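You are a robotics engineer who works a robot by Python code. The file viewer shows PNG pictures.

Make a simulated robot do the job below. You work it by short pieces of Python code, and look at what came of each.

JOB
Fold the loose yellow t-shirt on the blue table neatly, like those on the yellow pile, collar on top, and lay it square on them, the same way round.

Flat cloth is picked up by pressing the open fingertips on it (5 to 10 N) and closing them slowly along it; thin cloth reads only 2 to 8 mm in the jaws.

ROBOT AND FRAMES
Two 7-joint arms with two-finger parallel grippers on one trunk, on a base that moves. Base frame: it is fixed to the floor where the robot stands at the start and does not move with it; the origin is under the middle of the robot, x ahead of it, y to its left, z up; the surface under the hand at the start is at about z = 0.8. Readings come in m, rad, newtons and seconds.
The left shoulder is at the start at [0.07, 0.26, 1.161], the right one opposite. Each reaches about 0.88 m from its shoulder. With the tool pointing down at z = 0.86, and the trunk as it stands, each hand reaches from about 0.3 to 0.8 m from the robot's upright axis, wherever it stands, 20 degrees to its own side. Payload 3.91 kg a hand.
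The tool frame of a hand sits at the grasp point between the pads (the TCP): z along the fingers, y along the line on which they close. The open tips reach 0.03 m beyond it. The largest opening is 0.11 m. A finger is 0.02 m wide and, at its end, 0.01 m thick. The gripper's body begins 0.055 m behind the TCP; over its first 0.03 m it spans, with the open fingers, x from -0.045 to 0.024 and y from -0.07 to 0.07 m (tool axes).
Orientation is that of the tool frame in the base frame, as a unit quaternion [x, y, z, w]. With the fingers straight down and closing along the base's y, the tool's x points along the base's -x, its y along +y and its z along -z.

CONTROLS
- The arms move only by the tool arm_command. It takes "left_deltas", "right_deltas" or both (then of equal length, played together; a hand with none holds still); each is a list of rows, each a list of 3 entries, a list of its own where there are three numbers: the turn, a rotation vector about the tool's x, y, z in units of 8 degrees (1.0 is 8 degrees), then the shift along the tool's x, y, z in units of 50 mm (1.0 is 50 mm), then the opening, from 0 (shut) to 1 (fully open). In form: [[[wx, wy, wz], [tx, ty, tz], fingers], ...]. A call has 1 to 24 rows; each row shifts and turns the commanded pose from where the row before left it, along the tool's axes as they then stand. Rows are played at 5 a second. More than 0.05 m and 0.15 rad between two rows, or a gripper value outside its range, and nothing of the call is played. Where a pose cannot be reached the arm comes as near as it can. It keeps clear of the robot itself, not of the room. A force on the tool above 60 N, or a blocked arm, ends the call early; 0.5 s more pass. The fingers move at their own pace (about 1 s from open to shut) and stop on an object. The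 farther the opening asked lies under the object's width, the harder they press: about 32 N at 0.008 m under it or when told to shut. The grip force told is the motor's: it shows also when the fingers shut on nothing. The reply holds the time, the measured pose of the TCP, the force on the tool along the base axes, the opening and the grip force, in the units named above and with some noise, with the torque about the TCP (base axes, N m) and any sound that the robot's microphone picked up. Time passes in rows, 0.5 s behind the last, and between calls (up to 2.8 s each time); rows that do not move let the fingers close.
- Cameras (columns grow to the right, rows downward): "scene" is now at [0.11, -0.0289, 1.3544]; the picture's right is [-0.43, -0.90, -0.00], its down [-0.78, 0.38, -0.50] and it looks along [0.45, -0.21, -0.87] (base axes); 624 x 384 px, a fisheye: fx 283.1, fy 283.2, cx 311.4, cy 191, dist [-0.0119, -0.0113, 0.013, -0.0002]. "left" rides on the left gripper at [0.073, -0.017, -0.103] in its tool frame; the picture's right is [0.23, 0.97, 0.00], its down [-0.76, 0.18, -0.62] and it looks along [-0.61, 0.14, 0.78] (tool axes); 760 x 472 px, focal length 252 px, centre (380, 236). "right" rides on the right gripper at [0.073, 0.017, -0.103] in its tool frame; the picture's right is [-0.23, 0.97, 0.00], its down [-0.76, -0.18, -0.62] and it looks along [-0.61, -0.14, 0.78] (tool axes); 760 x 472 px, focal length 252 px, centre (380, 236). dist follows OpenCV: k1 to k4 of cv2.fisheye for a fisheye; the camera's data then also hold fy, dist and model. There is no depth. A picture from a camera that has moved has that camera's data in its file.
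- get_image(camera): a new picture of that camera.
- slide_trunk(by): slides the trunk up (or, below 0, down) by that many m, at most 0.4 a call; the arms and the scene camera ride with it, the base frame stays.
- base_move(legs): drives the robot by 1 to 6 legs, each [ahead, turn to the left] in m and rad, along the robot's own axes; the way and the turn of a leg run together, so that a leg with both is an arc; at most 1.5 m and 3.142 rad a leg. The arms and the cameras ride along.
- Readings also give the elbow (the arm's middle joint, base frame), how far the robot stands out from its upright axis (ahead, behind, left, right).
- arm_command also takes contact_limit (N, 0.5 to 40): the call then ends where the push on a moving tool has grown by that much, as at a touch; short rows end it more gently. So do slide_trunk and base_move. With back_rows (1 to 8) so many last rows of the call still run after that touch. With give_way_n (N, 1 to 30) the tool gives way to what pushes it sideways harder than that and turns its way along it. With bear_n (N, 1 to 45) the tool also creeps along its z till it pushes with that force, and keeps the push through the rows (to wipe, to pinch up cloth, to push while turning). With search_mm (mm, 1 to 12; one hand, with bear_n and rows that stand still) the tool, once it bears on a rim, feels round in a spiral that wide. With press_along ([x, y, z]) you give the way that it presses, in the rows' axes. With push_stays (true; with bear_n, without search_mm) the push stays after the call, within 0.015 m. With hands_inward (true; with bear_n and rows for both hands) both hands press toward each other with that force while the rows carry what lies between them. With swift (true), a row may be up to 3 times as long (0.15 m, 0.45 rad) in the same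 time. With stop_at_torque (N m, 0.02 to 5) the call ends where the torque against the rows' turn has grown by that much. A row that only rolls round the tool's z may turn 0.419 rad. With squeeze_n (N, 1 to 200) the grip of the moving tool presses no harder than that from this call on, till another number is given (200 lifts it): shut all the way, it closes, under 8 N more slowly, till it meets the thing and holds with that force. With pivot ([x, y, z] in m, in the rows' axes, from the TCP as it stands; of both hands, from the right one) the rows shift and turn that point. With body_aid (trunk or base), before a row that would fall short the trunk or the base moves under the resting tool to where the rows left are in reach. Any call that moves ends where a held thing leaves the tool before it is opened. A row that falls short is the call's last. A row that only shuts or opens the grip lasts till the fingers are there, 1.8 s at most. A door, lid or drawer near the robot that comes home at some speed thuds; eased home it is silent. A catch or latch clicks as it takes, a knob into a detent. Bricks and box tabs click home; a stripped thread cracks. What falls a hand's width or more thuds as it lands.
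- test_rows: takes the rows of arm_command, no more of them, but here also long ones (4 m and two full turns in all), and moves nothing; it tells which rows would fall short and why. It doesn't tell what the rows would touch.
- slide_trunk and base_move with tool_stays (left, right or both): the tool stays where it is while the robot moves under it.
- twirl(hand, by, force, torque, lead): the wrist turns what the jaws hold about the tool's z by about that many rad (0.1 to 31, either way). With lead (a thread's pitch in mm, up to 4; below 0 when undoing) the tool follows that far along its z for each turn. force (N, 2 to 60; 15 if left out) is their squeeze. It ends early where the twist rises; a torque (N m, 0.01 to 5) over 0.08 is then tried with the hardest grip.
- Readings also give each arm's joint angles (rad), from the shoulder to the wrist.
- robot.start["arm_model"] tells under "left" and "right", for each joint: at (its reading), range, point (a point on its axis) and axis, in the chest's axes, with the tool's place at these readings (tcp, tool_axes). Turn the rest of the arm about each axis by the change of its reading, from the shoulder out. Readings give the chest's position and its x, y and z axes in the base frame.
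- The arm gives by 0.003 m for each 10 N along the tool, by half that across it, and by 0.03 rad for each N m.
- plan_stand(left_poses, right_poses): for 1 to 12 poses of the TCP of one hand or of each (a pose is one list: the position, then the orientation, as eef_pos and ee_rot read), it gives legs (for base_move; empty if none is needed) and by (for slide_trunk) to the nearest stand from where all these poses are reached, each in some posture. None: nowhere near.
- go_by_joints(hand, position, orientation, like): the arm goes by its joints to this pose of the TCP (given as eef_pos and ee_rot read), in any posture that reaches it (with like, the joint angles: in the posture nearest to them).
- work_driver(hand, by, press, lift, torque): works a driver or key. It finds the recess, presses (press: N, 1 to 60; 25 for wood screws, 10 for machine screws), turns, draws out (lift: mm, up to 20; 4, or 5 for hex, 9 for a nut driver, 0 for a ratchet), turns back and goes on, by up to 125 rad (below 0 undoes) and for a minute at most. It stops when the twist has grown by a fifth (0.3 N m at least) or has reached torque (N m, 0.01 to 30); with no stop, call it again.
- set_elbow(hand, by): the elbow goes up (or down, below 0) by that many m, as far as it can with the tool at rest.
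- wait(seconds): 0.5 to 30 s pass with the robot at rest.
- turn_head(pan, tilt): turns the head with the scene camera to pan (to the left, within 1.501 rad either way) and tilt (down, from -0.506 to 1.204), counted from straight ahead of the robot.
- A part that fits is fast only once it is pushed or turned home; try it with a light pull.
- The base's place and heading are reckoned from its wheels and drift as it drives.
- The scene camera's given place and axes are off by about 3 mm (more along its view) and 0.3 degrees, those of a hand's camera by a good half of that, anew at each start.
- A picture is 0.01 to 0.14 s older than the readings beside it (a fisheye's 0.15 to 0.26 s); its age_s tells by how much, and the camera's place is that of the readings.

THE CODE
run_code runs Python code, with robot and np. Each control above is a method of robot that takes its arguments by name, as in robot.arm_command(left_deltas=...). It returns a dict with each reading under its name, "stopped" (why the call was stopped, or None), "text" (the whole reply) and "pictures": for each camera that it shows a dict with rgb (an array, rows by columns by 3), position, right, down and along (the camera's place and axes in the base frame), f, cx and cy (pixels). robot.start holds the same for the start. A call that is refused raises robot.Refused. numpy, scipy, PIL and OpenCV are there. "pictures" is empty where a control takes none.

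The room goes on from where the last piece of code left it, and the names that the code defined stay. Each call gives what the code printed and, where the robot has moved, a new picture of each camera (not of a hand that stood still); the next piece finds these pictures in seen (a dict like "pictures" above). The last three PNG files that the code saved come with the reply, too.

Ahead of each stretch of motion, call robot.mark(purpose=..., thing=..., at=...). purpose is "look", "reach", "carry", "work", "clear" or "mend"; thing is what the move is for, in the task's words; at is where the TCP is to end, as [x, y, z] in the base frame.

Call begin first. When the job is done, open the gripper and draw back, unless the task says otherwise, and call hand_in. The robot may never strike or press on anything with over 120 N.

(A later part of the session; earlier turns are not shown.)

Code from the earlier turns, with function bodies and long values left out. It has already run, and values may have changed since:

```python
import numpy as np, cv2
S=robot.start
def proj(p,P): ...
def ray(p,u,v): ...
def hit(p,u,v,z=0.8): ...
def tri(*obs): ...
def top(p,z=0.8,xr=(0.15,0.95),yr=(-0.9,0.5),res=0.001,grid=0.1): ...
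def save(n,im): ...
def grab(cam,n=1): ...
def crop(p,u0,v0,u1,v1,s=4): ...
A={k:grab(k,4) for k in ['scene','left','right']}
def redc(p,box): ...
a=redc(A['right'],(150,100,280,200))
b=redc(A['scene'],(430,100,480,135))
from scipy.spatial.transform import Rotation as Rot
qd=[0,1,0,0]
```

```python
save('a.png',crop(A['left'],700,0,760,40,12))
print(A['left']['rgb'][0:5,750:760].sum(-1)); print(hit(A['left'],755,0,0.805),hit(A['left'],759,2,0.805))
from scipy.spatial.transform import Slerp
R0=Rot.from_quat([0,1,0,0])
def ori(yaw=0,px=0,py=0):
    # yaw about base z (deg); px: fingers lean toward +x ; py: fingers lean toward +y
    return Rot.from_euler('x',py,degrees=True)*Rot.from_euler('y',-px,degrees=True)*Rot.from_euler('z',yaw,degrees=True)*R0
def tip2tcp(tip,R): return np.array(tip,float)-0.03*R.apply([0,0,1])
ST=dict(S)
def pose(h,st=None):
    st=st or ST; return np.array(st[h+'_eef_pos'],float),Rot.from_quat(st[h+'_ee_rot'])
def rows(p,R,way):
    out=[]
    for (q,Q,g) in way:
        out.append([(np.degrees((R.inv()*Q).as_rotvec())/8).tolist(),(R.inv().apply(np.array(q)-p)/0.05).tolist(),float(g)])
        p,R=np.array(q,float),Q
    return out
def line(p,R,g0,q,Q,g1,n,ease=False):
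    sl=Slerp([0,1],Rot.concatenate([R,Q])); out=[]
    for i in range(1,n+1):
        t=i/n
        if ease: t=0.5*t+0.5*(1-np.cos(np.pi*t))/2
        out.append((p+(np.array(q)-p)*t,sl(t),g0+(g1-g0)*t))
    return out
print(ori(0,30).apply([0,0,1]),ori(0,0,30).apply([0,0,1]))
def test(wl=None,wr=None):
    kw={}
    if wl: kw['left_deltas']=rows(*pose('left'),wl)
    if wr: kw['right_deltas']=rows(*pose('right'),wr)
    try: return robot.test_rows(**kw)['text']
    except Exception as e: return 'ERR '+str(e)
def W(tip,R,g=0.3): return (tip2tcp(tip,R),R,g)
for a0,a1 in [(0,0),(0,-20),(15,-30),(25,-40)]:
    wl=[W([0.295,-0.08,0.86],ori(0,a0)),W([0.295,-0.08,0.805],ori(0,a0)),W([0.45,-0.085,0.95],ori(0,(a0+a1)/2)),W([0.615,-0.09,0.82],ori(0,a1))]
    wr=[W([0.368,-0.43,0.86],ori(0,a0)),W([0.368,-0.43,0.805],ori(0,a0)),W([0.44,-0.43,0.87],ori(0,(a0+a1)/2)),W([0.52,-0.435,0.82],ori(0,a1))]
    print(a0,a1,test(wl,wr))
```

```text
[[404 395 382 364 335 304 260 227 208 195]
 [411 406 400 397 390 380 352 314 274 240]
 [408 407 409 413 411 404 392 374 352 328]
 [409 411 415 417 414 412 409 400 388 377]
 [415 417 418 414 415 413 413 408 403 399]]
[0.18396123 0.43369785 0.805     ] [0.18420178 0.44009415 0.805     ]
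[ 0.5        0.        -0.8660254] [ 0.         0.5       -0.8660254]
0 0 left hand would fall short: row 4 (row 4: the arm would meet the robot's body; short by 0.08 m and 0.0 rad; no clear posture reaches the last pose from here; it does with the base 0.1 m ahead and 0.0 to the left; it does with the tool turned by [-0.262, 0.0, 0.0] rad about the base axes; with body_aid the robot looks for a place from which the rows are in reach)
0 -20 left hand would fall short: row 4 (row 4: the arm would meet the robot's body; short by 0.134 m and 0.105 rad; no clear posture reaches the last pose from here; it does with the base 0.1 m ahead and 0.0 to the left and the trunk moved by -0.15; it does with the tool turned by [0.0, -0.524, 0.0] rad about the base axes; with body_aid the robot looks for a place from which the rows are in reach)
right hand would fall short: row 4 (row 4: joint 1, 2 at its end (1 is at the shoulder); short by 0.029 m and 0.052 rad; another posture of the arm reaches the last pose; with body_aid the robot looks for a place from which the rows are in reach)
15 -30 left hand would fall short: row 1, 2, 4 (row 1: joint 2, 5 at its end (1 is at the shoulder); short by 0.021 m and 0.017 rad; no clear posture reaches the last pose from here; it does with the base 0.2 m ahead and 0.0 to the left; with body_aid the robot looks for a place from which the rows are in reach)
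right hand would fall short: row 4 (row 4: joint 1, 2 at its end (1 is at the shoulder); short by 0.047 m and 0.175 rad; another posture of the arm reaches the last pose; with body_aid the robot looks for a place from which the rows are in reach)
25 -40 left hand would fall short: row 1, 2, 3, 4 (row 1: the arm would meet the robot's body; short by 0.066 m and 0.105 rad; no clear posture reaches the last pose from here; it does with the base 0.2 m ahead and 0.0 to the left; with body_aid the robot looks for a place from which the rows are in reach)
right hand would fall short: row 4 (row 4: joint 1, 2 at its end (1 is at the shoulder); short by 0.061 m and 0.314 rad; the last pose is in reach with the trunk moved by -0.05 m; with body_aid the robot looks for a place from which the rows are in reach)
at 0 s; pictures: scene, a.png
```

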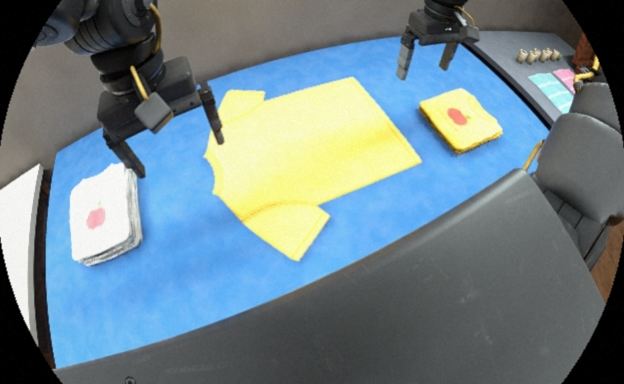

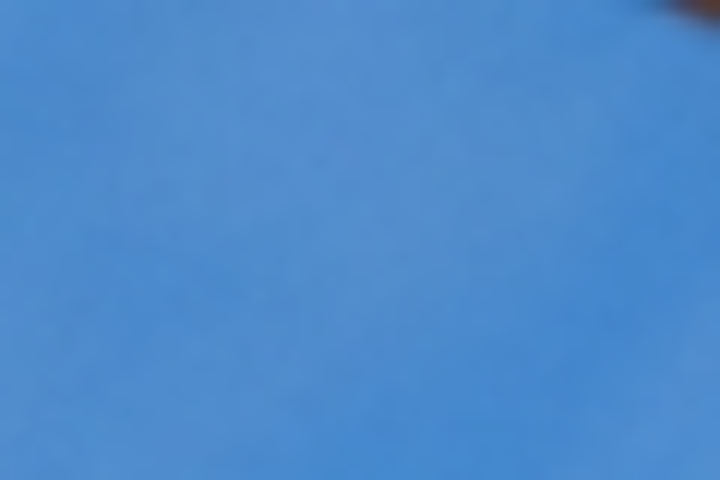

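```python
import re
def rel(stand,way):
    bx,by,h,dz=stand; Z=Rot.from_euler('z',-h,degrees=True)
    return [(Z.apply(np.array(q)-[bx,by,0])-[0,0,dz],Z*Q,g) for q,Q,g in way]
def short(t):
    t=re.sub(r'; with body_aid the robot looks for a place from which the rows are in reach','',t); t=t.replace(' (1 is at the shoulder)','')
    return t
def foldB(a0,a1):
    wl=[W([0.295,-0.08,0.88],ori(0,a0)),W([0.295,-0.08,0.805],ori(0,a0)),W([0.45,-0.085,0.95],ori(0,(a0+a1)/2)),W([0.615,-0.09,0.82],ori(0,a1))]
    wr=[W([0.368,-0.43,0.88],ori(0,a0)),W([0.368,-0.43,0.805],ori(0,a0)),W([0.44,-0.43,0.87],ori(0,(a0+a1)/2)),W([0.52,-0.435,0.82],ori(0,a1))]
    return wl,wr
def foldA(a0,a1):
    wl=[W([0.80,-0.095,0.88],ori(0,a0)),W([0.80,-0.095,0.805],ori(0,a0)),W([0.64,-0.09,0.95],ori(0,(a0+a1)/2)),W([0.48,-0.085,0.82],ori(0,a1))]
    wr=[W([0.70,-0.435,0.88],ori(0,a0)),W([0.70,-0.435,0.805],ori(0,a0)),W([0.63,-0.43,0.87],ori(0,(a0+a1)/2)),W([0.555,-0.43,0.82],ori(0,a1))]
    return wl,wr
for stand in [(0,-0.22,0,0),(0,-0.22,-10,0),(0.03,-0.25,-8,0),(0.03,-0.25,-8,-0.1),(0.06,-0.22,-8,-0.05)]:
    for nm,f,aa in [('A',foldA,(0,45)),('A',foldA,(15,55)),('B',foldB,(0,-35))]:
        wl,wr=f(*aa); print(stand,nm,aa,short(test(rel(stand,wl),rel(stand,wr))),'\n')
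```

```text
(0, -0.22, 0, 0) A (0, 45) left hand would fall short: row 1, 2, 3 (row 1: joint 3, 7 at its end; short by 0.268 m and 0.0 rad; another posture of the arm reaches the last pose)
right hand would fall short: row 1, 2, 3, 4 (row 1: joint 1, 2 at its end; short by 0.171 m and 0.0 rad; another posture of the arm reaches the last pose) 

(0, -0.22, 0, 0) A (15, 55) left hand would fall short: row 1, 2, 3, 4 (row 1: joint 3, 7 at its end; short by 0.241 m and 0.122 rad; another posture of the arm reaches the last pose)
right hand would fall short: row 1, 2, 3, 4 (row 1: joint 1, 2 at its end; short by 0.133 m and 0.105 rad; another posture of the arm reaches the last pose) 

(0, -0.22, 0, 0) B (0, -35) left hand would fall short: row 1, 2, 4 (row 1: joint 3, 4 at its end; short by 0.044 m and 0.0 rad; no clear posture reaches the last pose from here; it does with the base 0.1 m ahead and 0.0 to the left; it does with the tool turned by [0.0, -0.524, 0.0] rad about the base axes)
right hand would fall short: row 1, 2, 3, 4 (row 1: joint 2, 7 at its end; short by 0.126 m and 0.0 rad; another posture of the arm reaches the last pose) 

(0, -0.22, -10, 0) A (0, 45) left hand would fall short: row 1, 2, 3, 4 (row 1: joint 3, 7 at its end; short by 0.284 m and 0.105 rad; another posture of the arm reaches the last pose)
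right hand would fall short: row 1, 2, 3, 4 (row 1: joint 1, 2, 5 at its end; short by 0.272 m and 0.105 rad; another posture of the arm reaches the last pose) 

(0, -0.22, -10, 0) A (15, 55) left hand would fall short: row 1, 2, 3, 4 (row 1: joint 3, 7 at its end; short by 0.256 m and 0.157 rad; another posture of the arm reaches the last pose)
right hand would fall short: row 1, 2, 3, 4 (row 1: joint 1, 2 at its end; short by 0.241 m and 0.157 rad; another posture of the arm reaches the last pose) 

(0, -0.22, -10, 0) B (0, -35) left hand would fall short: row 1, 2, 3, 4 (row 1: joint 4 at its end; short by 0.113 m and 0.07 rad; the last pose is in reach with the trunk moved by 0.05 m)
right hand would fall short: row 1, 2, 3, 4 (row 1: joint 2, 7 at its end; short by 0.141 m and 0.07 rad; the last pose is in reach with the trunk moved by 0.1 m) 

(0.03, -0.25, -8, 0) A (0, 45) left hand would fall short: row 1, 2, 3, 4 (row 1: joint 3, 7 at its end; short by 0.266 m and 0.07 rad; the last pose is in reach with the trunk moved by 0.05 m)
right hand would fall short: row 1, 2, 3, 4 (row 1: joint 1, 2 at its end; short by 0.247 m and 0.07 rad; another posture of the arm reaches the last pose) 

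(0.03, -0.25, -8, 0) A (15, 55) left hand would fall short: row 1, 2, 3, 4 (row 1: joint 3, 7 at its end; short by 0.239 m and 0.14 rad; another posture of the arm reaches the last pose)
right hand would fall short: row 1, 2, 3, 4 (row 1: joint 1, 2 at its end; short by 0.217 m and 0.14 rad; another posture of the arm reaches the last pose) 

(0.03, -0.25, -8, 0) B (0, -35) left hand would fall short: row 1, 2, 3, 4 (row 1: joint 3, 4 at its end; short by 0.143 m and 0.07 rad; the last pose is in reach with the trunk moved by 0.1 m)
right hand would fall short: row 1, 2, 3, 4 (row 1: joint 2, 7 at its end; short by 0.183 m and 0.07 rad; the last pose is in reach with the trunk moved by -0.2 m) 

(0.03, -0.25, -8, -0.1) A (0, 45) left hand would fall short: row 1, 2, 3, 4 (row 1: joint 3, 7 at its end; short by 0.252 m and 0.07 rad; the last pose is in reach with the trunk moved by 0.15 m)
right hand would fall short: row 1, 2, 3, 4 (row 1: joint 2, 5 at its end; short by 0.24 m and 0.087 rad; another posture of the arm reaches the last pose) 

(0.03, -0.25, -8, -0.1) A (15, 55) left hand would fall short: row 1, 2, 3, 4 (row 1: joint 3, 7 at its end; short by 0.229 m and 0.157 rad; the last pose is in reach with the trunk moved by 0.1 m)
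right hand would fall short: row 1, 2, 3, 4 (row 1: joint 1, 2, 5 at its end; short by 0.202 m and 0.14 rad; another posture of the arm reaches the last pose) 

(0.03, -0.25, -8, -0.1) B (0, -35) left hand would fall short: row 1, 2, 3, 4 (row 1: joint 4 at its end; short by 0.11 m and 0.052 rad; the last pose is in reach with the trunk moved by 0.2 m)
right hand would fall short: row 1, 2, 3, 4 (row 1: joint 2, 7 at its end; short by 0.162 m and 0.07 rad; the last pose is in reach with the trunk moved by -0.1 m) 

(0.06, -0.22, -8, -0.05) A (0, 45) left hand would fall short: row 1, 2, 3, 4 (row 1: joint 3, 7 at its end; short by 0.215 m and 0.07 rad; the last pose is in reach with the trunk moved by 0.1 m)
right hand would fall short: row 1, 2, 3, 4 (row 1: joint 1, 2, 5 at its end; short by 0.196 m and 0.07 rad; another posture of the arm reaches the last pose) 

(0.06, -0.22, -8, -0.05) A (15, 55) left hand would fall short: row 1, 2, 3, 4 (row 1: joint 3, 7 at its end; short by 0.184 m and 0.122 rad; the last pose is in reach with the trunk moved by 0.1 m)
right hand would fall short: row 1, 2, 3, 4 (row 1: joint 1, 2 at its end; short by 0.161 m and 0.105 rad; another posture of the arm reaches the last pose) 

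(0.06, -0.22, -8, -0.05) B (0, -35) left hand would fall short: row 1, 2, 3, 4 (row 1: joint 4 at its end; short by 0.128 m and 0.07 rad; another posture of the arm reaches the last pose)
right hand would fall short: row 1, 2, 3, 4 (row 1: joint 2, 7 at its end; short by 0.149 m and 0.07 rad; another posture of the arm reaches the last pose)
at 0 s; pictures: scene
```

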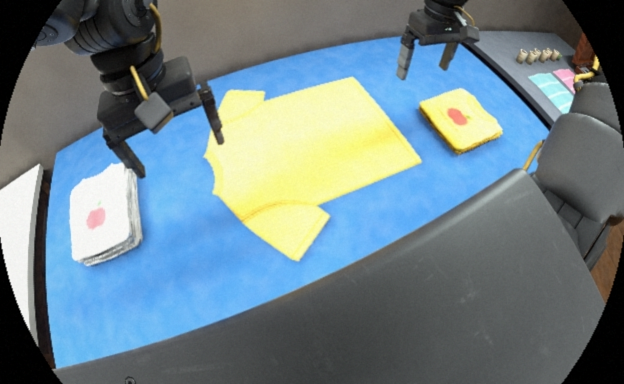

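```python
from scipy.optimize import least_squares
AM=S['arm_model']
def rodr(a,t):
    K=np.array([[0,-a[2],a[1]],[a[2],0,-a[0]],[-a[1],a[0],0]]); return np.eye(3)+np.sin(t)*K+(1-np.cos(t))*K@K
MD={h:dict(at=np.array(AM[h]['at']),rg=np.array(AM[h]['range']),pt=np.array(AM[h]['point']),ax=np.array(AM[h]['axis'])/np.linalg.norm(AM[h]['axis'],axis=1)[:,None],tcp=np.array(AM[h]['tcp']),R=np.array(AM[h]['tool_axes']).T) for h in AM}
def fk(h,q):
    m=MD[h]; R=np.eye(3); t=np.zeros(3); pts=[];axs=[]
    for i in range(7):
        p=R@m['pt'][i]+t; a=R@m['ax'][i]; pts.append(p); axs.append(a)
        Ri=rodr(a,q[i]-m['at'][i]); R=Ri@R; t=Ri@(t-p)+p
    return R@m['tcp']+t,R@m['R'],np.array(pts),np.array(axs)
def ik(h,p,Rm,q0,it=60,center=0.05,margin=0.03):
    m=MD[h]; q=np.array(q0,float); lo=m['rg'][:,0]+margin; hi=m['rg'][:,1]-margin; mid=(lo+hi)/2; half=(hi-lo)/2
    for k in range(it):
        t,R,pts,axs=fk(h,q)
        e=np.r_[p-t,0.3*Rot.from_matrix(Rm@R.T).as_rotvec()]
        J=np.vstack([np.cross(axs,t-pts).T,0.3*axs.T])
        free=np.ones(7,bool)
        for _ in range(3):
            Jf=J*free; Ji=Jf.T@np.linalg.inv(Jf@Jf.T+1e-4*np.eye(6))
            x=(q-mid)/half; g=-(x**3)/half*(center if k<it-10 else 0)*free*4
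            dq=Ji@e+(np.eye(7)-Ji@Jf)@g
            bad=((q<=lo+1e-6)&(dq<0))|((q>=hi-1e-6)&(dq>0))
            if not (bad&free).any(): break
            free&=~bad
        s=min(1,0.3/max(1e-9,np.abs(dq).max())); q=np.clip(q+s*dq,lo,hi)
    t,R,pts,axs=fk(h,q)
    err=np.linalg.norm(p-t)+0.2*np.linalg.norm(Rot.from_matrix(Rm@R.T).as_rotvec())
    mg=np.min(np.minimum(q-m['rg'][:,0],m['rg'][:,1]-q))
    return q,err,mg,pts
CH=np.array([0,0,1.161])
for h in ['left','right']:
    t,R,pts,axs=fk(h,np.zeros(7)); print(h,'zero',t.round(3),R.round(2),pts.round(3),axs.round(2))
rng=np.random.default_rng(0)
def allsol(h,p,R,n=14):
    out=[]
    for i in range(n):
        q0=rng.uniform(MD[h]['rg'][:,0],MD[h]['rg'][:,1])
        q,err,mg,pts=ik(h,np.array(p)-CH,R.as_matrix(),q0,it=120)
        if err<0.003 and all(np.abs(q-o[0]).max()>0.4 for o in out): out.append((q,mg,pts[3]+CH))
    return out
for h,p in [('left',[0.7,0.2,0.835]),('left',[0.3,0.17,0.835]),('right',[0.66,-0.13,0.835]),('right',[0.37,-0.17,0.835])]:
    for yaw in [0,90,-90,180]:
        for q,mg,el in allsol(h,p,ori(yaw),8): print(h,p,yaw,q.round(2),'mg %.2f'%mg,el.round(2))
```

```text
left zero [ 0.07   0.26  -0.878] [[-1.  0.  0.]
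 [ 0.  1. -0.]
 [-0. -0. -1.]] [[ 0.07   0.188  0.   ]
 [ 0.07   0.26   0.   ]
 [ 0.07   0.26  -0.113]
 [ 0.101  0.26  -0.378]
 [ 0.07   0.26  -0.61 ]
 [ 0.07   0.26  -0.688]
 [ 0.07   0.26  -0.743]] [[ 0. -1.  0.]
 [ 1.  0.  0.]
 [-0.  0.  1.]
 [-0. -1.  0.]
 [ 1. -0.  0.]
 [-0. -1.  0.]
 [-0.  0.  1.]]
right zero [ 0.07  -0.26  -0.878] [[-1.  0.  0.]
 [ 0.  1.  0.]
 [-0.  0. -1.]] [[ 0.07  -0.188  0.   ]
 [ 0.07  -0.26   0.   ]
 [ 0.07  -0.26  -0.113]
 [ 0.101 -0.26  -0.378]
 [ 0.07  -0.26  -0.61 ]
 [ 0.07  -0.26  -0.688]
 [ 0.07  -0.26  -0.743]] [[ 0. -1.  0.]
 [-1.  0. -0.]
 [ 0. -0. -1.]
 [-0. -1.  0.]
 [-1. -0. -0.]
 [ 0. -1. -0.]
 [ 0.  0. -1.]]
left [0.7, 0.2, 0.835] 0 [ 1.61 -0.03 -2.49  0.58 -0.99  0.76  2.39] mg 0.08 [0.45 0.23 1.15]
left [0.7, 0.2, 0.835] 0 [ 1.6  -0.15  2.47  0.53  1.03  0.75 -2.15] mg 0.10 [0.45 0.22 1.15]
left [0.7, 0.2, 0.835] 90 [ 1.62 -0.17  2.51  0.6   0.96  0.76 -0.66] mg 0.05 [0.45 0.22 1.16]
left [0.7, 0.2, 0.835] 90 [ 1.64 -0.02 -2.54  0.64 -0.91  0.77 -2.24] mg 0.03 [0.45 0.24 1.16]
left [0.7, 0.2, 0.835] -90 [ 1.63 -0.17  2.54  0.63  0.93  0.77  2.45] mg 0.03 [0.45 0.21 1.16]
left [0.7, 0.2, 0.835] -90 [ 0.96 -0.08  0.03  0.88 -0.26 -1.85 -1.27] mg 0.16 [0.4  0.23 0.97]
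left [0.7, 0.2, 0.835] -90 [ 1.64 -0.02 -2.54  0.64 -0.91  0.77  0.9 ] mg 0.03 [0.45 0.24 1.16]
left [0.7, 0.2, 0.835] -90 [ 1.01 -0.07  0.15  0.78 -0.66 -1.84 -0.94] mg 0.17 [0.41 0.24 0.99]
left [0.7, 0.2, 0.835] 180 [ 1.64 -0.02 -2.54  0.64 -0.91  0.77 -0.67] mg 0.03 [0.45 0.24 1.16]
right [0.66, -0.13, 0.835] 0 [ 1.07 -0.2  -0.56  0.61  1.4  -1.98 -0.93] mg 0.03 [ 0.4  -0.17  1.01]
right [0.66, -0.13, 0.835] 0 [ 0.85 -0.15 -0.24  1.09  0.22 -1.96  0.06] mg 0.05 [ 0.37 -0.2   0.94]
right [0.66, -0.13, 0.835] 0 [ 1.6  -0.   -2.08  0.77 -1.22  0.38  2.4 ] mg 0.24 [ 0.45 -0.23  1.16]
right [0.66, -0.13, 0.835] 90 [ 1.65 -0.01 -2.23  0.85 -1.1   0.48  0.95] mg 0.34 [ 0.45 -0.23  1.17]
right [0.66, -0.13, 0.835] 90 [ 0.84 -0.17 -0.12  1.1  -0.05 -1.96 -1.32] mg 0.05 [ 0.37 -0.19  0.94]
right [0.66, -0.13, 0.835] -90 [ 0.87 -0.13 -0.33  1.06  0.46 -1.97  1.46] mg 0.04 [ 0.37 -0.2   0.94]
right [0.66, -0.13, 0.835] -90 [ 1.69 -0.02 -2.33  0.91 -0.99  0.54 -2.1 ] mg 0.23 [ 0.45 -0.23  1.18]
right [0.66, -0.13, 0.835] 180 [ 1.66 -0.01 -2.24  0.86 -1.09  0.49 -0.61] mg 0.33 [ 0.45 -0.23  1.17]
right [0.37, -0.17, 0.835] 0 [ 1.77  0.34 -2.15  2.3  -1.06 -0.18 -2.85] mg 0.15 [ 0.43 -0.36  1.22]
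right [0.37, -0.17, 0.835] 90 [ 1.77  0.34 -2.14  2.3  -1.06 -0.18  1.86] mg 0.21 [ 0.43 -0.36  1.22]
right [0.37, -0.17, 0.835] -90 [ 1.77  0.34 -2.14  2.31 -1.06 -0.18 -1.28] mg 0.21 [ 0.43 -0.36  1.22]
right [0.37, -0.17, 0.835] 180 [ 1.77  0.34 -2.14  2.31 -1.06 -0.18  0.29] mg 0.21 [ 0.43 -0.36  1.22]
at 0 s; pictures: none, as the robot has not moved
```

```python
import time
def dense(way,step=0.06):
    out=[way[0]]
    for a,b in zip(way[:-1],way[1:]):
        n=max(1,int(np.ceil(max(np.linalg.norm(b[0]-a[0])/step,(a[1].inv()*b[1]).magnitude()/0.25))))
        out+=line(a[0],a[1],a[2],b[0],b[1],b[2],n)
    return out
def bodyclear(pts,t):
    P=np.vstack([np.linspace(pts[2],pts[3],5)[1:],np.linspace(pts[3],pts[4],5),pts[5],pts[6],(pts[6]+t)/2])
    d=np.maximum(np.abs(P-[-0.01,0,-0.05])-[0.14,0.17,0.14],0); return np.linalg.norm(d,axis=1).min()
def track(h,way,q0):
    qs=[];E=0;M=9;C=9;Z=9;q=q0
    for i,(p,R,g) in enumerate(dense(way)):
        q,err,mg,pts=ik(h,p-CH,R.as_matrix(),q,it=50 if i==0 else 18)
        qs.append(q);E=max(E,err);M=min(M,mg);C=min(C,bodyclear(pts,p-CH));Z=min(Z,pts[3][2]+CH[2])
    return np.array(qs),E,M,C,Z
seeds={'left':{'down':[0.6,0.2,0,1.4,0,-1.8,0],'out':[1.2,0.6,-1.4,1.5,-1.2,-0.4,-1.4],'up':[1.8,0.2,-2.2,1.4,-1.0,0.4,-2.5]},
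       'right':{'down':[0.6,0.2,0,1.4,0,-1.8,0],'out':[1.2,0.6,1.4,1.5,1.2,-0.4,1.4],'up':[1.8,0.2,2.2,1.4,1.0,0.4,2.5]}}
for h in seeds:
    for k,q in seeds[h].items():
        t,R,pts,_=fk(h,q); print(h,k,(t+CH).round(2),R[:,2].round(2),R[:,0].round(2),(pts[3]+CH).round(2))
```

```text
left down [0.63 0.39 0.79] [ 0.19  0.18 -0.96] [-0.98 -0.08 -0.21] [0.3  0.34 0.87]
left out [0.6  0.23 0.77] [ 0.26 -0.14 -0.95] [ 0.79 -0.53  0.3 ] [0.38 0.45 1.05]
left up [0.58 0.14 0.86] [-0.07 -0.05 -1.  ] [-0.55 -0.83  0.08] [0.44 0.31 1.23]
right down [ 0.63 -0.39  0.79] [ 0.19 -0.18 -0.96] [-0.98  0.08 -0.21] [ 0.3  -0.34  0.87]
right out [ 0.2  -0.86  0.93] [-0.21 -0.6  -0.77] [-0.05 -0.78  0.62] [ 0.35 -0.5   1.06]
right up [ 0.5  -0.53  0.84] [-0.07  0.07 -1.  ] [-0.82 -0.57  0.02] [ 0.43 -0.36  1.23]
at 0 s; pictures: none, as the robot has not moved
```

```python
def sd(h,k,j7=0):
    q={'down':[0.6,0.2,0,1.4,0,-1.8,0],'out':[1.2,0.6,-1.4,1.5,-1.2,-0.4,0],'up':[1.8,0.2,-2.2,1.4,-1.0,0.4,0]}[k]; q=np.array(q,float); q[6]=j7; return q
def best_j7(h,q,R):
    q=q.copy(); js=np.linspace(-2.9,2.9,25); sc=[]
    for j in js:
        q[6]=j; sc.append(fk(h,q)[1][:,0]@R.as_matrix()[:,0])
    q[6]=js[int(np.argmax(sc))]; return q
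def score(h,way,ks=('down','out','up')):
    res=[]
    for k in ks:
        qs,E,M,C,Z=track(h,way,best_j7(h,sd(h,k),way[0][1]))
        res.append((k,E,M,C,Z,qs))
    return res
def fmt(res): return ' | '.join('%s e%.3f m%.2f c%.2f z%.2f j3 %.1f..%.1f j7 %.1f..%.1f'%(k,E,M,C,Z,qs[:,2].min(),qs[:,2].max(),qs[:,6].min(),qs[:,6].max()) for k,E,M,C,Z,qs in res if E<0.004) or 'NONE %.3f'%min(r[1] for r in res)
def yawed(way,yaw): return [(p,R*Rot.from_euler('z',-yaw,degrees=True),g) for p,R,g in way]
t0=time.time()
for stand in [(0,-0.22,0,0),(0.03,-0.22,-8,0),(0.03,-0.22,-8,0.06)]:
    for nm,f,aa in [('A',foldA,(20,55)),('B',foldB,(10,-15))]:
        wl,wr=f(*aa)
        for yaw in [0,180]:
            print(stand,nm,aa,yaw)
            print('   L',fmt(score('left',rel(stand,yawed(wl,yaw)))))
            print('   R',fmt(score('right',rel(stand,yawed(wr,yaw)))))
print(time.time()-t0)
```

```text
(0, -0.22, 0, 0) A (20, 55) 0
   L down e0.000 m0.07 c0.10 z0.84 j3 -1.2..-0.2 j7 0.4..1.9
   R down e0.000 m0.12 c0.10 z0.82 j3 -1.8..-0.2 j7 -0.1..0.5 | out e0.000 m0.07 c0.18 z1.00 j3 -1.8..-1.4 j7 2.4..2.9 | up e0.000 m0.07 c0.18 z1.00 j3 -1.8..-1.4 j7 2.4..2.9
(0, -0.22, 0, 0) A (20, 55) 180
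   L NONE 0.049
   R down e0.000 m0.03 c0.11 z0.83 j3 -0.9..-0.3 j7 2.6..3.0 | out e0.000 m0.03 c0.18 z1.09 j3 -2.0..-1.9 j7 -0.7..0.2 | up e0.000 m0.03 c0.18 z1.09 j3 -2.0..-1.9 j7 -0.7..0.2
(0, -0.22, 0, 0) B (10, -15) 0
   L NONE 0.178
   R NONE 0.099
(0, -0.22, 0, 0) B (10, -15) 180
   L NONE 0.060
   R NONE 0.019
(0.03, -0.22, -8, 0) A (20, 55) 0
   L NONE 0.029
   R down e0.000 m0.14 c0.09 z0.83 j3 -1.8..-0.3 j7 -0.1..0.6 | out e0.000 m0.08 c0.17 z1.01 j3 -1.8..-1.5 j7 2.3..2.9 | up e0.000 m0.08 c0.17 z1.01 j3 -1.8..-1.5 j7 2.4..2.9
(0.03, -0.22, -8, 0) A (20, 55) 180
   L NONE 0.029
   R down e0.000 m0.03 c0.09 z0.82 j3 -1.0..-0.4 j7 2.6..3.0 | out e0.000 m0.09 c0.17 z1.09 j3 -2.0..-1.9 j7 -0.7..0.1 | up e0.000 m0.09 c0.16 z1.09 j3 -2.0..-1.9 j7 -0.7..0.1
(0.03, -0.22, -8, 0) B (10, -15) 0
   L NONE 0.217
   R NONE 0.099
(0.03, -0.22, -8, 0) B (10, -15) 180
   L NONE 0.119
   R NONE 0.010
(0.03, -0.22, -8, 0.06) A (20, 55) 0
   L down e0.000 m0.09 c0.11 z0.84 j3 -1.4..-0.1 j7 0.2..2.4
   R down e0.000 m0.27 c0.08 z0.81 j3 -1.0..-0.2 j7 -0.0..0.2 | out e0.000 m0.19 c0.16 z1.02 j3 -2.4..-1.6 j7 2.0..2.6 | up e0.000 m0.19 c0.16 z1.03 j3 -2.4..-1.6 j7 2.1..2.6
(0.03, -0.22, -8, 0.06) A (20, 55) 180
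   L down e0.000 m0.08 c0.08 z0.81 j3 -1.2..0.1 j7 -2.5..-0.7
   R down e0.000 m0.18 c0.07 z0.78 j3 -0.7..-0.2 j7 2.5..2.8 | out e0.000 m0.14 c0.16 z1.07 j3 -2.4..-1.8 j7 -0.9..-0.5 | up e0.000 m0.14 c0.16 z1.07 j3 -2.4..-1.8 j7 -0.8..-0.5
(0.03, -0.22, -8, 0.06) B (10, -15) 0
   L NONE 0.182
   R NONE 0.081
(0.03, -0.22, -8, 0.06) B (10, -15) 180
   L NONE 0.093
   R out e0.000 m0.05 c0.16 z1.16 j3 -2.3..-2.1 j7 -0.5..0.4 | up e0.000 m0.05 c0.16 z1.16 j3 -2.3..-2.1 j7 -0.5..0.4
3.3499255180358887
at 0 s; pictures: none, as the robot has not moved
```

```python
from scipy.spatial import cKDTree
# left-arm ideal model (right = mirror). upper-arm frame: shoulder at origin, zero pose hanging down
g4=np.arange(0.06,2.50,0.025); g5=np.arange(-1.45,1.451,0.05); g6=np.arange(-2.0,2.001,0.05)
Q4,Q5,Q6=[a.ravel() for a in np.meshgrid(g4,g5,g6,indexing='ij')]
R4=Rot.from_rotvec(np.outer(Q4,[0,-1,0])); R5=R4*Rot.from_rotvec(np.outer(Q5,[1,0,0])); R6=R5*Rot.from_rotvec(np.outer(Q6,[0,-1,0]))
EL=np.array([0.031,0,-0.378]); W5=EL+R4.apply([-0.031,0,-0.232]); W6=W5+R5.apply([0,0,-0.078]); ZT=R6.apply([0,0,-1]); XT=R6.apply([-1,0,0])
zeta=(W6*ZT).sum(1); RV=W6-zeta[:,None]*ZT; rho=np.linalg.norm(RV,axis=1); RV/=rho[:,None]+1e-9
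tree=cKDTree(np.c_[rho,zeta]); RG=MD['left']['rg']
def sols(h,p,R,tol=0.003,yawfree=False):
    p=np.array(p)-CH; z=R.apply([0,0,1]); x=R.apply([1,0,0]); m=np.array([1,-1,1]) if h=='right' else np.ones(3)
    p=p*m; z=z*m; x=x*m
    w=p-0.19*z-[0.07,0.26,0]; ze=w@z; rv=w-ze*z; r=np.linalg.norm(rv); rv/=r
    I=np.array(tree.query_ball_point([r,ze],tol),int)
    if len(I)==0: return np.zeros((0,7)),np.zeros(0),np.zeros((0,3)),np.zeros(0)
    Bw=np.stack([z,rv,np.cross(z,rv)],1); Bl=np.stack([ZT[I],RV[I],np.cross(ZT[I],RV[I])],1)
    U=Bw[None]@Bl
    e=Rot.from_matrix(U).as_euler('YXZ'); q1,q2,q3=-e[:,0],e[:,1],e[:,2]
    xt=np.einsum('nij,nj->ni',U,XT[I]); q7=np.arctan2(np.cross(xt,x)@(-z),xt@x)*(1 if h=='left' else -1)
    wr=lambda a:(a+np.pi)%(2*np.pi)-np.pi
    Qa=np.c_[wr(q1-0.9)+0.9,q2,q3,Q4[I],Q5[I],Q6[I],q7]; Qb=np.c_[wr(q1+np.pi-0.9)+0.9,np.pi-q2,wr(q3+np.pi),Q4[I],Q5[I],Q6[I],q7]
    el=U@EL+[0.07,0.26,0]; w5=np.einsum('nij,nj->ni',U,W5[I])+[0.07,0.26,0]
    sh=np.array([0.07,0.26,0]); PP=np.stack([sh+(el-sh)*t for t in (0.4,0.7,1)]+[el+(w5-el)*t for t in (0.33,0.66,1)]+[np.tile(p-0.19*z,(len(I),1))],1)
    cl=np.linalg.norm(np.maximum(np.abs(PP-[-0.01,0,-0.05])-[0.14,0.17,0.14],0),axis=2).min(1)
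    Q=np.r_[Qa,Qb]; el=np.r_[el,el]*m+CH; cl=np.r_[cl,cl]
    mg=np.minimum(Q-RG[:,0],RG[:,1]-Q); mg=mg[:,:6].min(1) if yawfree else mg.min(1)
    ok=mg>0; return Q[ok],mg[ok],el[ok],cl[ok]
Q,mg,el,cl=sols('right',[0.66,-0.13,0.835],ori(90)); i=np.argmax(mg); print(Q[i].round(2),fk('right',Q[i])[0]+CH,fk('right',Q[i])[1].round(2),ori(90).as_matrix().round(2))
for yy in [0.15,0.25]:
  for dz in [-0.1,0,0.08,0.16]:
    print('y',yy,'dz',dz,'  x:',' '.join('%4.2f'%x for x in np.arange(0.25,0.86,0.05)))
    for a in [-40,-20,0,20,40,60]:
        s=''
        for x in np.arange(0.25,0.86,0.05):
            R=ori(0,a); Q,mg,el,cl=sols('left',tip2tcp([x,yy,0.805-dz],R),R,yawfree=True)
            ok=(cl>0.05)&(el[:,2]+dz>0.89)
            if ok.any():
                i=np.argmax(np.where(ok,mg,-1)); s+=' %s%3d'%('a' if Q[i,1]>1.57 else 'd' if abs(Q[i,2])<0.9 else 'o' if Q[i,2]<0 else 'i',mg[i]*100)
            else: s+='    .'
        print('   lean %3d       '%a,s)
```

```text
[ 1.63 -0.01 -2.17  0.81 -1.15  0.45 -0.9 ] [ 0.66097923 -0.12986999  0.83513718] [[ 0.97  0.22 -0.  ]
 [ 0.22 -0.97 -0.  ]
 [-0.    0.   -1.  ]] [[-0. -1.  0.]
 [-1.  0.  0.]
 [-0.  0. -1.]]
y 0.15 dz -0.1   x: 0.25 0.30 0.35 0.40 0.45 0.50 0.55 0.60 0.65 0.70 0.75 0.80 0.85
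   lean -40         o 25 o 42 o 36 o 31 o 11    .    .    .    .    .    .    .    .
   lean -20            . o 15 o 27 o 41 o 37 o 11 o 21    . d  0    .    .    .    .
   lean   0            .    . o  7    . o 41 o 34 o 26 o 25 o 31 d 20 d 25    .    .
   lean  20            .    .    .    . o 15 o 32 o 36 o 36 o 26 o 42 o 41 d 35    .
   lean  40            .    .    .    .    . o 12 o 26 o 36 o 41 o 36 o 37 o 57 o 49
   lean  60            .    .    .    .    . o  7    . o 37 o 36 o 71 o 86 o 80 o 70
y 0.15 dz 0   x: 0.25 0.30 0.35 0.40 0.45 0.50 0.55 0.60 0.65 0.70 0.75 0.80 0.85
   lean -40         o 37 o 32 o 26 o 16 o 21    .    .    .    .    .    .    .    .
   lean -20         o 10 o 27 o 36 o 41 o 36 o 30 o 26 d  0 d 15    .    .    .    .
   lean   0            . o  2 o 15 o 32 o 34 o 34 o 36 o 36 o 32 d 33    .    .    .
   lean  20            .    .    . o 10 o 10 o 26 o 41 o 28 o 44 o 47 o 47 d 33    .
   lean  40            .    .    . o  2 o 12 o 25 o 32 o 31 o 48 d 51 d 63 o 63 o 44
   lean  60            .    .    .    .    . o 27 o 40 o 52 o 70 o 79 o 83    . o 62
y 0.15 dz 0.08   x: 0.25 0.30 0.35 0.40 0.45 0.50 0.55 0.60 0.65 0.70 0.75 0.80 0.85
   lean -40         o 41 o 31 o 36 o 21 o 17    . d  5    .    .    .    .    .    .
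   lean -20         o 27 o 36 o 31 o 37 o 28 o 31 o 26 d 20    .    .    .    .    .
   lean   0         o  5    . o 28 o 41 o 20 o 31 o 41 o 39 o 31 d 30    .    .    .
   lean  20            . o  5 o 15 o 27 o 28 o 36 o 36 o 43 o 51 o 51 d 44    .    .
   lean  40            . o  5 o 12    . o 32 o 45 d 60 d 65 d 76 o 76 o 69 o 55    .
   lean  60            .    . d 25 o  0 o 15 o 34 o 36 o 66 o 87 o 81 d 57 o 65 o 47
y 0.15 dz 0.16   x: 0.25 0.30 0.35 0.40 0.45 0.50 0.55 0.60 0.65 0.70 0.75 0.80 0.85
   lean -40         o 36 o 36 o 16 o 21 d  2 d 12    .    .    .    .    .    .    .
   lean -20         o 41 o 36 o 39 o 41 o 26 o 35 d 30 d 27    .    .    .    .    .
   lean   0         o 30 o 31 o 31 o 21 o 46 o 46 o 31 d 34 d 38    .    .    .    .
   lean  20         o 22 d 21 o 37 o 40 d 40 d 45 o 47 o 56 o 61 o 54 d 31    .    .
   lean  40         d 30 d 32 o 35 d 46 o 57 d 67 o 80 o 87 o 79 o 71 o 59 d 20    .
   lean  60         o 46 d 52 d 55 d 60 d 40 d 64 o 66 o 74 o 79 o 71 o 63 o 45    .
y 0.25 dz -0.1   x: 0.25 0.30 0.35 0.40 0.45 0.50 0.55 0.60 0.65 0.70 0.75 0.80 0.85
   lean -40         o 17 o 24 o 21 o 16 o 11    .    .    .    .    .    .    .    .
   lean -20            . o  7 o 27 o 23 o 18 o 24 o 16    .    .    .    .    .    .
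   lean   0            .    .    .    . o 18 o 36 o 31 o 23 o 26 o 19 d 27    .    .
   lean  20            .    .    .    . o  7 o 26 o 26 o 21 o 21 o 37 o 43 d 50    .
   lean  40            .    .    .    .    . o  5    . o 36 o 51 o 51 o 51 o 61 d 63
   lean  60            .    .    .    .    .    .    . o 31 o 47 o 67 o 39 o 89 o 89
y 0.25 dz 0   x: 0.25 0.30 0.35 0.40 0.45 0.50 0.55 0.60 0.65 0.70 0.75 0.80 0.85
   lean -40         o 22 o 32 o 30 o 21 o 16    .    .    .    .    .    .    .    .
   lean -20         o  2    . o 23 o 26 o 27 o 26 o 21 o  6 d 15    .    .    .    .
   lean   0            .    . o 10 o 27 o 37 o 38 o 31 o 37 o 32 d 31    .    .    .
   lean  20            .    .    . o  2    . o 26 o 36 o 12 o 26 o 46 o 51 d 48    .
   lean  40            .    .    .    . o  7 o  1 o 36 o 51 o 61 o 66 d 66 d 67 d 57
   lean  60            .    .    .    . o  7    . o 35    .    .    . o 17 o 87 o 76
y 0.25 dz 0.08   x: 0.25 0.30 0.35 0.40 0.45 0.50 0.55 0.60 0.65 0.70 0.75 0.80 0.85
   lean -40         o 26 o 27 o 31 o 16 o 16    . d  2    .    .    .    .    .    .
   lean -20         o 20 o 21 o 36 o 36 o 31 o 31 o 26 d 17    .    .    .    .    .
   lean   0            . o 10 o 24 o 36 o 36 o 34 o 23 o 36 o 34 d 45    .    .    .
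   lean  20            .    . o  7 o 20 o 26 o 46 o 41 o 46 o 56 d 52 d 58    .    .
   lean  40            .    . d  7 o 15 o 27 d 40 o 55 d 70 d 80 o 86 o 86 o 73 d 20
   lean  60         d 15    .    . o 11 d 32 o 45 o 57 o 70 o 76 o 96 o 90 o  4    .
y 0.25 dz 0.16   x: 0.25 0.30 0.35 0.40 0.45 0.50 0.55 0.60 0.65 0.70 0.75 0.80 0.85
   lean -40         o 36 o  1 o 13 o 21    . d  7    .    .    .    .    .    .    .
   lean -20         o 36 o 36 o 26 o 36 o 16 o 36 o 25 d 32    .    .    .    .    .
   lean   0         o 11 o 32 o 31 o 46 o 38 o 47 o 41 o 46 d 50    .    .    .    .
   lean  20         o 15 o 22 o 31 o 42 o 51 o 61 o 61 o 61 o 66 o 66 d 46    .    .
   lean  40         o 16 d 27 o 32 o 41 o 50 o 60    . o 90 o 76 o 84 o 80 d 47    .
   lean  60         o 41 d 45 d 50 d 55 o 61 o 70 d 80 o 91 o 97 o 27 o 74 o 60    .
at 0 s; pictures: none, as the robot has not moved
```

```python
_s0=sols
def sols2(h,p,R,tol=0.006,yawfree=False):
    Q,mg,el,cl=_s0(h,p,R,tol,True); Q=Q.copy(); Q[:,6]*=-1
    m=np.minimum(Q-RG[:,0],RG[:,1]-Q).min(1); ok=m>0
    return Q[ok],m[ok],el[ok],cl[ok]
for h in ['left','right']:
    Q,mg,el,cl=sols2(h,[0.6,0.13*(1 if h=='left' else -1),0.835],ori(60,10)); i=np.argmax(mg); print(Q[i].round(2),fk(h,Q[i])[0]+CH,np.abs(fk(h,Q[i])[1]-ori(60,10).as_matrix()).max())
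def score2(h,way,dz=0):
    Q,mg,el,cl=sols2(h,way[0][0],way[0][1]); ok=(cl>0.04)&(el[:,2]+dz>0.89); Q,mg=Q[ok],mg[ok]
    st=[]
    for i in np.argsort(-mg):
        if all(np.abs(Q[i]-s).max()>0.9 for s in st): st.append(Q[i])
        if len(st)>=4: break
    res=[]
    for q in st:
        qs,E,M,C,Z=track(h,way,q); 
        if all(np.abs(qs[0]-r[5][0]).max()>0.3 for r in res): res.append(('alt' if qs[0,1]>1.57 else '',E,M,C,Z+dz,qs))
    res.sort(key=lambda r:(r[1]>0.004,-r[2]))
    return res[:2] or [('',9,0,0,0,None)]
def foldC(yl=180,yr=0,a0=0,a1=-25,ll=0,lr=10):
    f=lambda x,dx,yaw,l:[W([x,-0.43,0.88],ori(yaw,l,a0)),W([x,-0.43,0.81],ori(yaw,l,a0)),W([x+dx/2,-0.22,1.02],ori(yaw,l,(a0+a1)/2)),W([x+dx,0.0,0.83],ori(yaw,l,a1))]
    return f(0.605,0.012,yl,ll),f(0.465,0.012,yr,lr)
for stand in [(0.02,-0.22,0,0.08),(0.02,-0.22,0,0.15),(0.02,-0.2,-8,0.12),(0.02,-0.15,-15,0.12)]:
    print('=====',stand)
    for nm,(wl,wr),yw in [('A',foldA(25,45),[0,180]),('B',foldB(10,-20),[0,180]),('C',foldC(),[0,180])]:
        for yaw in yw:
            print(nm,yaw,' L',fmt(score2('left',rel(stand,yawed(wl,yaw)),stand[3])))
            print(nm,yaw,' R',fmt(score2('right',rel(stand,yawed(wr,yaw)),stand[3])))
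```

```text
[ 1.74  0.19 -2.14  1.46 -1.    0.05  2.38] [0.60416439 0.12903832 0.8373116 ] 1.332626307134091
[ 1.74  0.19 -2.14  1.46 -1.    0.05  1.81] [ 0.60411658 -0.12896887  0.83730113] 0.00029423686966856266
===== (0.02, -0.22, 0, 0.08)
A 0  L  e0.000 m0.18 c0.09 z0.90 j3 -1.4..-0.2 j7 0.5..1.9
A 0  R  e0.000 m0.32 c0.09 z0.88 j3 -0.8..-0.0 j7 0.4..0.8 |  e0.000 m0.32 c0.09 z0.88 j3 -0.6..-0.2 j7 -0.3..0.1
A 180  L  e0.000 m0.15 c0.07 z0.89 j3 -1.2..-0.0 j7 -2.4..-1.2
A 180  R  e0.000 m0.39 c0.19 z1.11 j3 -1.8..-1.7 j7 -0.8..-0.4 |  e0.000 m0.31 c0.08 z0.89 j3 -1.0..0.1 j7 -2.4..-1.8
B 0  L NONE 9.000
B 0  R NONE 9.000
B 180  L NONE 9.000
B 180  R NONE 9.000
C 0  L NONE 9.000
C 0  R NONE 9.000
C 180  L NONE 9.000
C 180  R NONE 0.191
===== (0.02, -0.22, 0, 0.15)
A 0  L NONE 0.016
A 0  R  e0.000 m0.47 c0.11 z0.97 j3 -1.1..-0.1 j7 0.8..1.1 |  e0.000 m0.42 c0.18 z1.09 j3 -1.7..-1.2 j7 1.5..2.2
A 180  L NONE 0.015
A 180  R  e0.000 m0.49 c0.18 z1.13 j3 -1.9..-1.5 j7 -1.4..-0.8 |  e0.000 m0.41 c0.13 z1.01 j3 -1.4..-0.2 j7 -2.0..-1.6
B 0  L NONE 0.098
B 0  R NONE 0.075
B 180  L NONE 0.046
B 180  R  e0.000 m0.15 c0.17 z1.20 j3 -2.3..-2.1 j7 -0.6..0.3
C 0  L NONE 9.000
C 0  R NONE 9.000
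C 180  L NONE 9.000
C 180  R NONE 0.139
===== (0.02, -0.2, -8, 0.12)
A 0  L  e0.000 m0.24 c0.11 z0.94 j3 -1.7..-0.2 j7 0.3..2.3
A 0  R  e0.000 m0.40 c0.11 z0.96 j3 -1.0..-0.2 j7 0.9..1.1 |  e0.000 m0.40 c0.16 z1.06 j3 -1.5..-1.3 j7 1.6..2.1
A 180  L  e0.000 m0.20 c0.08 z0.93 j3 -1.4..-0.0 j7 -2.3..-0.8
A 180  R  e0.000 m0.47 c0.16 z1.10 j3 -1.8..-1.6 j7 -1.3..-0.8 |  e0.000 m0.34 c0.11 z0.99 j3 -1.2..-0.2 j7 -2.2..-1.7
B 0  L NONE 9.000
B 0  R NONE 0.147
B 180  L NONE 9.000
B 180  R  e0.000 m0.18 c0.15 z1.21 j3 -2.3..-2.1 j7 -0.7..0.2
C 0  L NONE 9.000
C 0  R NONE 0.167
C 180  L NONE 9.000
C 180  R NONE 0.167
===== (0.02, -0.15, -15, 0.12)
A 0  L  e0.000 m0.18 c0.11 z0.96 j3 -1.6..-0.2 j7 0.2..2.2
A 0  R  e0.000 m0.45 c0.13 z0.99 j3 -1.0..-0.6 j7 1.0..1.3 |  e0.000 m0.44 c0.14 z1.05 j3 -1.4..-1.2 j7 1.5..1.9
A 180  L  e0.000 m0.16 c0.09 z0.93 j3 -1.3..-0.0 j7 -2.2..-0.8
A 180  R  e0.000 m0.48 c0.14 z1.09 j3 -1.6..-1.5 j7 -1.4..-1.1 |  e0.000 m0.43 c0.13 z1.02 j3 -1.2..-0.5 j7 -2.1..-1.6
B 0  L NONE 9.000
B 0  R NONE 0.004
B 180  L NONE 9.000
B 180  R  e0.000 m0.09 c0.13 z1.21 j3 -2.5..-2.1 j7 -0.9..-0.1
C 0  L NONE 9.000
C 0  R NONE 0.163
C 180  L NONE 9.000
C 180  R NONE 0.163
at 0 s; pictures: none, as the robot has not moved
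```

```python
def sols2(h,p,R,tol=0.006,yawfree=False):
    Q,mg,el,cl=_s0(h,p,R,tol,True); Q=Q.copy()
    if h=='right': Q[:,6]*=-1
    m=np.minimum(Q-RG[:,0],RG[:,1]-Q); m=m[:,:6].min(1) if yawfree else m.min(1); ok=m>0
    return Q[ok],m[ok],el[ok],cl[ok]
def fmap(dz,px=0,py=0,z=0.81):
    ys=np.arange(0.6,-0.41,-0.05)
    print('left arm dz',dz,'lean',px,py,'z',z); print('      ',' '.join('%4d'%round(y*100) for y in ys))
    for x in np.arange(0.75,0.19,-0.05):
        s=''
        for y in ys:
            R=ori(0,px,py); Q,mg,el,cl=sols2('left',tip2tcp([x,y,z-dz],R),R,yawfree=True)
            ok=(cl>0.045)&(el[:,2]+dz>0.89)&(Q[:,1]<1.57)
            if ok.any():
                i=np.argmax(np.where(ok,mg,-1)); s+=' %s%3d'%('d' if abs(Q[i,2])<0.9 else 'o' if Q[i,2]<0 else 'i',mg[i]*100)
            else: s+='    .'
        print('%.2f  '%x,s)
fmap(0.0); fmap(0.12); fmap(0.12,0,-20); fmap(0.12,z=1.03)
```

```text
left arm dz 0.0 lean 0 0 z 0.81
         60   55   50   45   40   35   30   25   20   15   10    5    0   -5  -10  -15  -20  -25  -30  -35  -40
0.75       .    .    .    .    .    . d 27 d 27 d 27    .    .    .    .    .    .    .    .    .    .    .    .
0.70       .    . d 37 d 35 d 35 d 35 d 35 d 35 d 35 d 33 d 26 d 17 d  5    .    .    .    .    .    .    .    .
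0.65    d 37 d 35 d 31 i 33 i 36 o 34 o 35 o 36 o 36 o 36 o 36 o 22 d 12 d  2    .    .    .    .    .    .    .
0.60    d 35 i 36 i 38 i 39 o 31 o 36 o 36 o 37 o 36 o 39 o 36 o 35 o 22 o  6    .    .    .    .    .    .    .
0.55    i 37 i 41 i 39 i 35 o 31 o 36 o 36 o 38 o 41 o 37 o 41 o 41 o 30 o 17 o  2    .    .    .    .    .    .
0.50    i 41 i 44 i 43 o 32 o 31 o 36 o 36 o 38 o 41 o 39 o 41 o 41 o 32 o 22 o 10    .    .    .    .    .    .
0.45    i 46 i 46 i 43 i 31 o 31 o 31 o 36 o 37 o 36 o 41 o 42 o 41 o 35 o 24 o 12    .    .    .    .    .    .
0.40    i 46 i 46 i 44 i 36 o 31 o 30 o 21 o 25 o 27 o 32 o 40 o 42 o 31 o 23 o 11    .    .    .    .    .    .
0.35    i 50 i 46 i 40 i 30 o 20 o 15 o 10 o 10 o 10 o 15 o 25 o 35 o 30 o 19 o  9    .    .    .    .    .    .
0.30    i 51 i 41 i 27 i 15 i  7    .    .    .    . o  2 o 10    . o 23 o 13 o  4    .    .    .    .    .    .
0.25    i 47 i 30 i 17 i  5    .    .    .    .    .    .    . o  7 o 14 o  5    .    .    .    .    .    .    .
0.20    i 40 i 22 i  7    .    .    .    .    .    .    .    .    . o  2    .    .    .    .    .    .    .    .
left arm dz 0.12 lean 0 0 z 0.81
         60   55   50   45   40   35   30   25   20   15   10    5    0   -5  -10  -15  -20  -25  -30  -35  -40
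0.75       .    .    .    .    .    .    .    .    .    .    .    .    .    .    .    .    .    .    .    .    .
0.70       .    .    .    . d 32 d 50 d 49 d 45 d 37 d 30    .    .    .    .    .    .    .    .    .    .    .
0.65       . d 15 d 50 d 50 d 51 d 45 o 41 o 41 o 41 o 39 d 31 d 22 d 11    .    .    .    .    .    .    .    .
0.60    d 50 d 52 d 45 o 46 o 46 o 46 o 46 o 41 o 43 o 43 o 41 o 29 d 17 d  7    .    .    .    .    .    .    .
0.55    o 46 o 46 o 46 o 46 o 46 o 46 o 46 o 46 o 46 o 41 o 43 o 37 o 27 o 13 d  0    .    .    .    .    .    .
0.50    o 46 o 46 o 47 o 45 o 43 o 46 o 41 o 41 o 45 o 44 o 43 o 41 o 31 o 21 o  6    .    .    .    .    .    .
0.45    o 51 o 46 o 47 o 44 o 42 o 46 o 41 o 41 o 37 o 42 o 42 o 42 o 33 o 21 o 11    .    .    .    .    .    .
0.40    o 51 o 46 o 48 o 42 o 41 o 45 o 41 o 41 o 41 o 41 o 39 o 39 o 31 o 21 o 11    .    .    .    .    .    .
0.35    o 46 o 51 o 51 o 43 o 41 o 36 o 35 o 35 o 37 o 33 o 34 o 38 o 28 o 20 o  9    .    .    .    .    .    .
0.30    o 51 o 46 o 41 o 40 o 32 o 25 o 21 o 20 o  1 o 26 o 33 o 33 o 24 o 14 o  6    .    .    .    .    .    .
0.25    d 36 d 52 d 40 i 30 o 20 i 12 o 10 o 10 o 10 o 17 o 21 o 25 o 14 o  6 o  1    .    .    .    .    .    .
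0.20    i 36 i 32 d 32 o 20 o 12 d  5 d  2 d  2 o  2 o  5 o 15 o 14 o  6 o  1    .    .    .    .    .    .    .
left arm dz 0.12 lean 0 -20 z 0.81
         60   55   50   45   40   35   30   25   20   15   10    5    0   -5  -10  -15  -20  -25  -30  -35  -40
0.75       .    .    .    .    .    .    .    .    .    .    .    .    .    .    .    .    .    .    .    .    .
0.70       .    .    .    .    .    . d 30 d 43 d 39 d 34 d 26 d 17    .    .    .    .    .    .    .    .    .
0.65       .    .    . d 35 d 40 d 45 o 53 o 56 o 56 o 56 o 52 o 42 o 29 d 13    .    .    .    .    .    .    .
0.60       . d 25 d 40 o 51 o 55 o 56 o 58 o 61 o 61 o 58 o 61 o 57 o 45 o 31 o 15    .    .    .    .    .    .
0.55    d 35 o 40 o 51 o 56 o 58 o 61 o 57 o 61 o 61 o 61 o 61 o 61 o 55 o 43 o 29 o 12    .    .    .    .    .
0.50    o 46 o 51 o 56 o 56 o 61 o 57 o 61 o 63 o 63 o 63 o 61 o 61 o 60 o 50 o 37 o 23 o  5    .    .    .    .
0.45    o 51 o 56 o 56 o 61 o 61 o 61 o 64 o 56 o 61 o 61 o 62 o 61 o 60 o 51 o 41 o 27 o 12    .    .    .    .
0.40    o 54 o 56 o 56 o 61 o 61 o 61 o 57 o 55 o 52 o 52 o 56 o 60 o 61 o 51 o 41 o 29 o 15 o  1    .    .    .
0.35    o 56 o 56 o 62 o 66 o 60 o 50 o 45 o 40 o 37 o 40 o 42 o 47 o 53 o 49 o 38 o 28 o 16 o  2    .    .    .
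0.30    o 61 o 61 o 66 o 57 o 47 o 37 o 32 o 27 o 25 o 25 o 27 o 35 o 42 o 46 o 34 o 25 o 14 o  2    .    .    .
0.25    d 43 d 41 d 46 d 50 o 37 d 27    . o 15 o 12 o 15 o 15 o 18 o 32 o 39 o 27 o 23 o 10    .    .    .    .
0.20    i 26 i 26 d 26 d 31 d 30    . d 12 o  7 o  5 o  5 d 10 d 15 o 20 o 29 d 25 o 27 o  5    .    .    .    .
left arm dz 0.12 lean 0 0 z 1.03
         60   55   50   45   40   35   30   25   20   15   10    5    0   -5  -10  -15  -20  -25  -30  -35  -40
0.75       .    .    .    . d 20 d 27 d 27 d 27 d 27 d 27    .    .    .    .    .    .    .    .    .    .    .
0.70       . d 27 d 25 d 25 d 20 d 20 i 20 o 19 o 21 d 20 d 22 d 16 d  7    .    .    .    .    .    .    .    .
0.65    d 25 d 22 i 26 i 31 i 31 i 28 o 26 o 29 o 31 o 31 o 31 o 24 d  9 d  1    .    .    .    .    .    .    .
0.60    i 30 i 35 i 36 i 36 i 30 o 29 o 31 o 31 o 31 o 36 o 35 o 35 o 24 o  8    .    .    .    .    .    .    .
0.55    i 41 i 39 i 41 i 35 o 24 o 26 o 31 o 31 o 36 o 36 o 41 o 40 o 30 o 18 o  3    .    .    .    .    .    .
0.50    i 46 i 46 i 43 i 31 o 26 o 30 o 31 o 36 o 36 o 41 o 41 o 46 o 34 o 23 o 10    .    .    .    .    .    .
0.45    i 51 i 47 i 41 i 33 o 24 o 28 o 31 o 36 o 40 o 36 o 46 o 46 o 37 o 26 o 14 o  0    .    .    .    .    .
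0.40    i 51 i 53 i 44 i 32 o 21 o 22 o 17 o 17 o 20 o 25 o 32 o 40 o 36 o 26 o 14 o  1    .    .    .    .    .
0.35    i 56 i 45 i 32 i 20 i 12 i  5    .    . o  2 o  7 o 15 o 25 o 33 o 21 o 11    .    .    .    .    .    .
0.30    i 47 i 32 i 17 i  7    .    .    .    .    .    .    . o 10 o 25 o 17 o  7    .    .    .    .    .    .
0.25    i 40 i 22 i  7    .    .    .    .    .    .    .    .    . o 12 o 10 o  0    .    .    .    .    .    .
0.20    i 30 i 12    .    .    .    .    .    .    .    .    .    . o  2    .    .    .    .    .    .    .    .
at 0 s; pictures: none, as the robot has not moved
```

```python
def upd(r):
    for k,v in r.items():
        if k not in('pictures',): ST[k]=v
    return r
robot.mark(purpose="look",thing="the way along the blue table",at=list(map(float,ST['right_eef_pos'])))
r=upd(robot.turn_head(pan=-1.5,tilt=1.0)); print(r['text'])
```

```text
clock: 1.7
left_eef_pos: [0.3856, 0.0385, 1.098]
left_ee_rot: [0.0, 1.0, -0.001, 0.001]
left_contact_force: [0.0, 0.0, 0.0]
left_torque: [0.0, 0.0, 0.0]
left_finger_gap: 0.1099
left_grip_force: 0.1
left_joint angles: [2.649, 0.002, -2.225, 2.075, -0.506, 0.684, -2.625]
left_elbow: [0.265, 0.236, 1.486]
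right_eef_pos: [0.4268, -0.4258, 1.0672]
right_ee_rot: [0.0, 1.0, 0.002, 0.0]
right_contact_force: [-0.2, 0.2, 0.0]
right_torque: [-0.02, -0.03, 0.0]
right_finger_gap: 0.1099
right_grip_force: 0.0
right_joint angles: [-0.414, 2.351, 0.401, 2.054, -1.08, 0.545, 2.517]
right_elbow: [0.207, -0.52, 1.401]
trunk travel left (down, up): [-0.671, 0.269]
robot x, y, heading: [-0.0031, -0.0005, -0.001]
stands out: [0.48, 0.28, 0.33, 0.6]
chest position: [0.0002, -0.0002, 1.1608]
chest axes: [[1.0, 0.0, -0.0001], [0.0, 1.0, 0.0002], [0.0001, -0.0002, 1.0]]
head pan, tilt: [-1.499, 1.002]
at 2 s; pictures: scene
```

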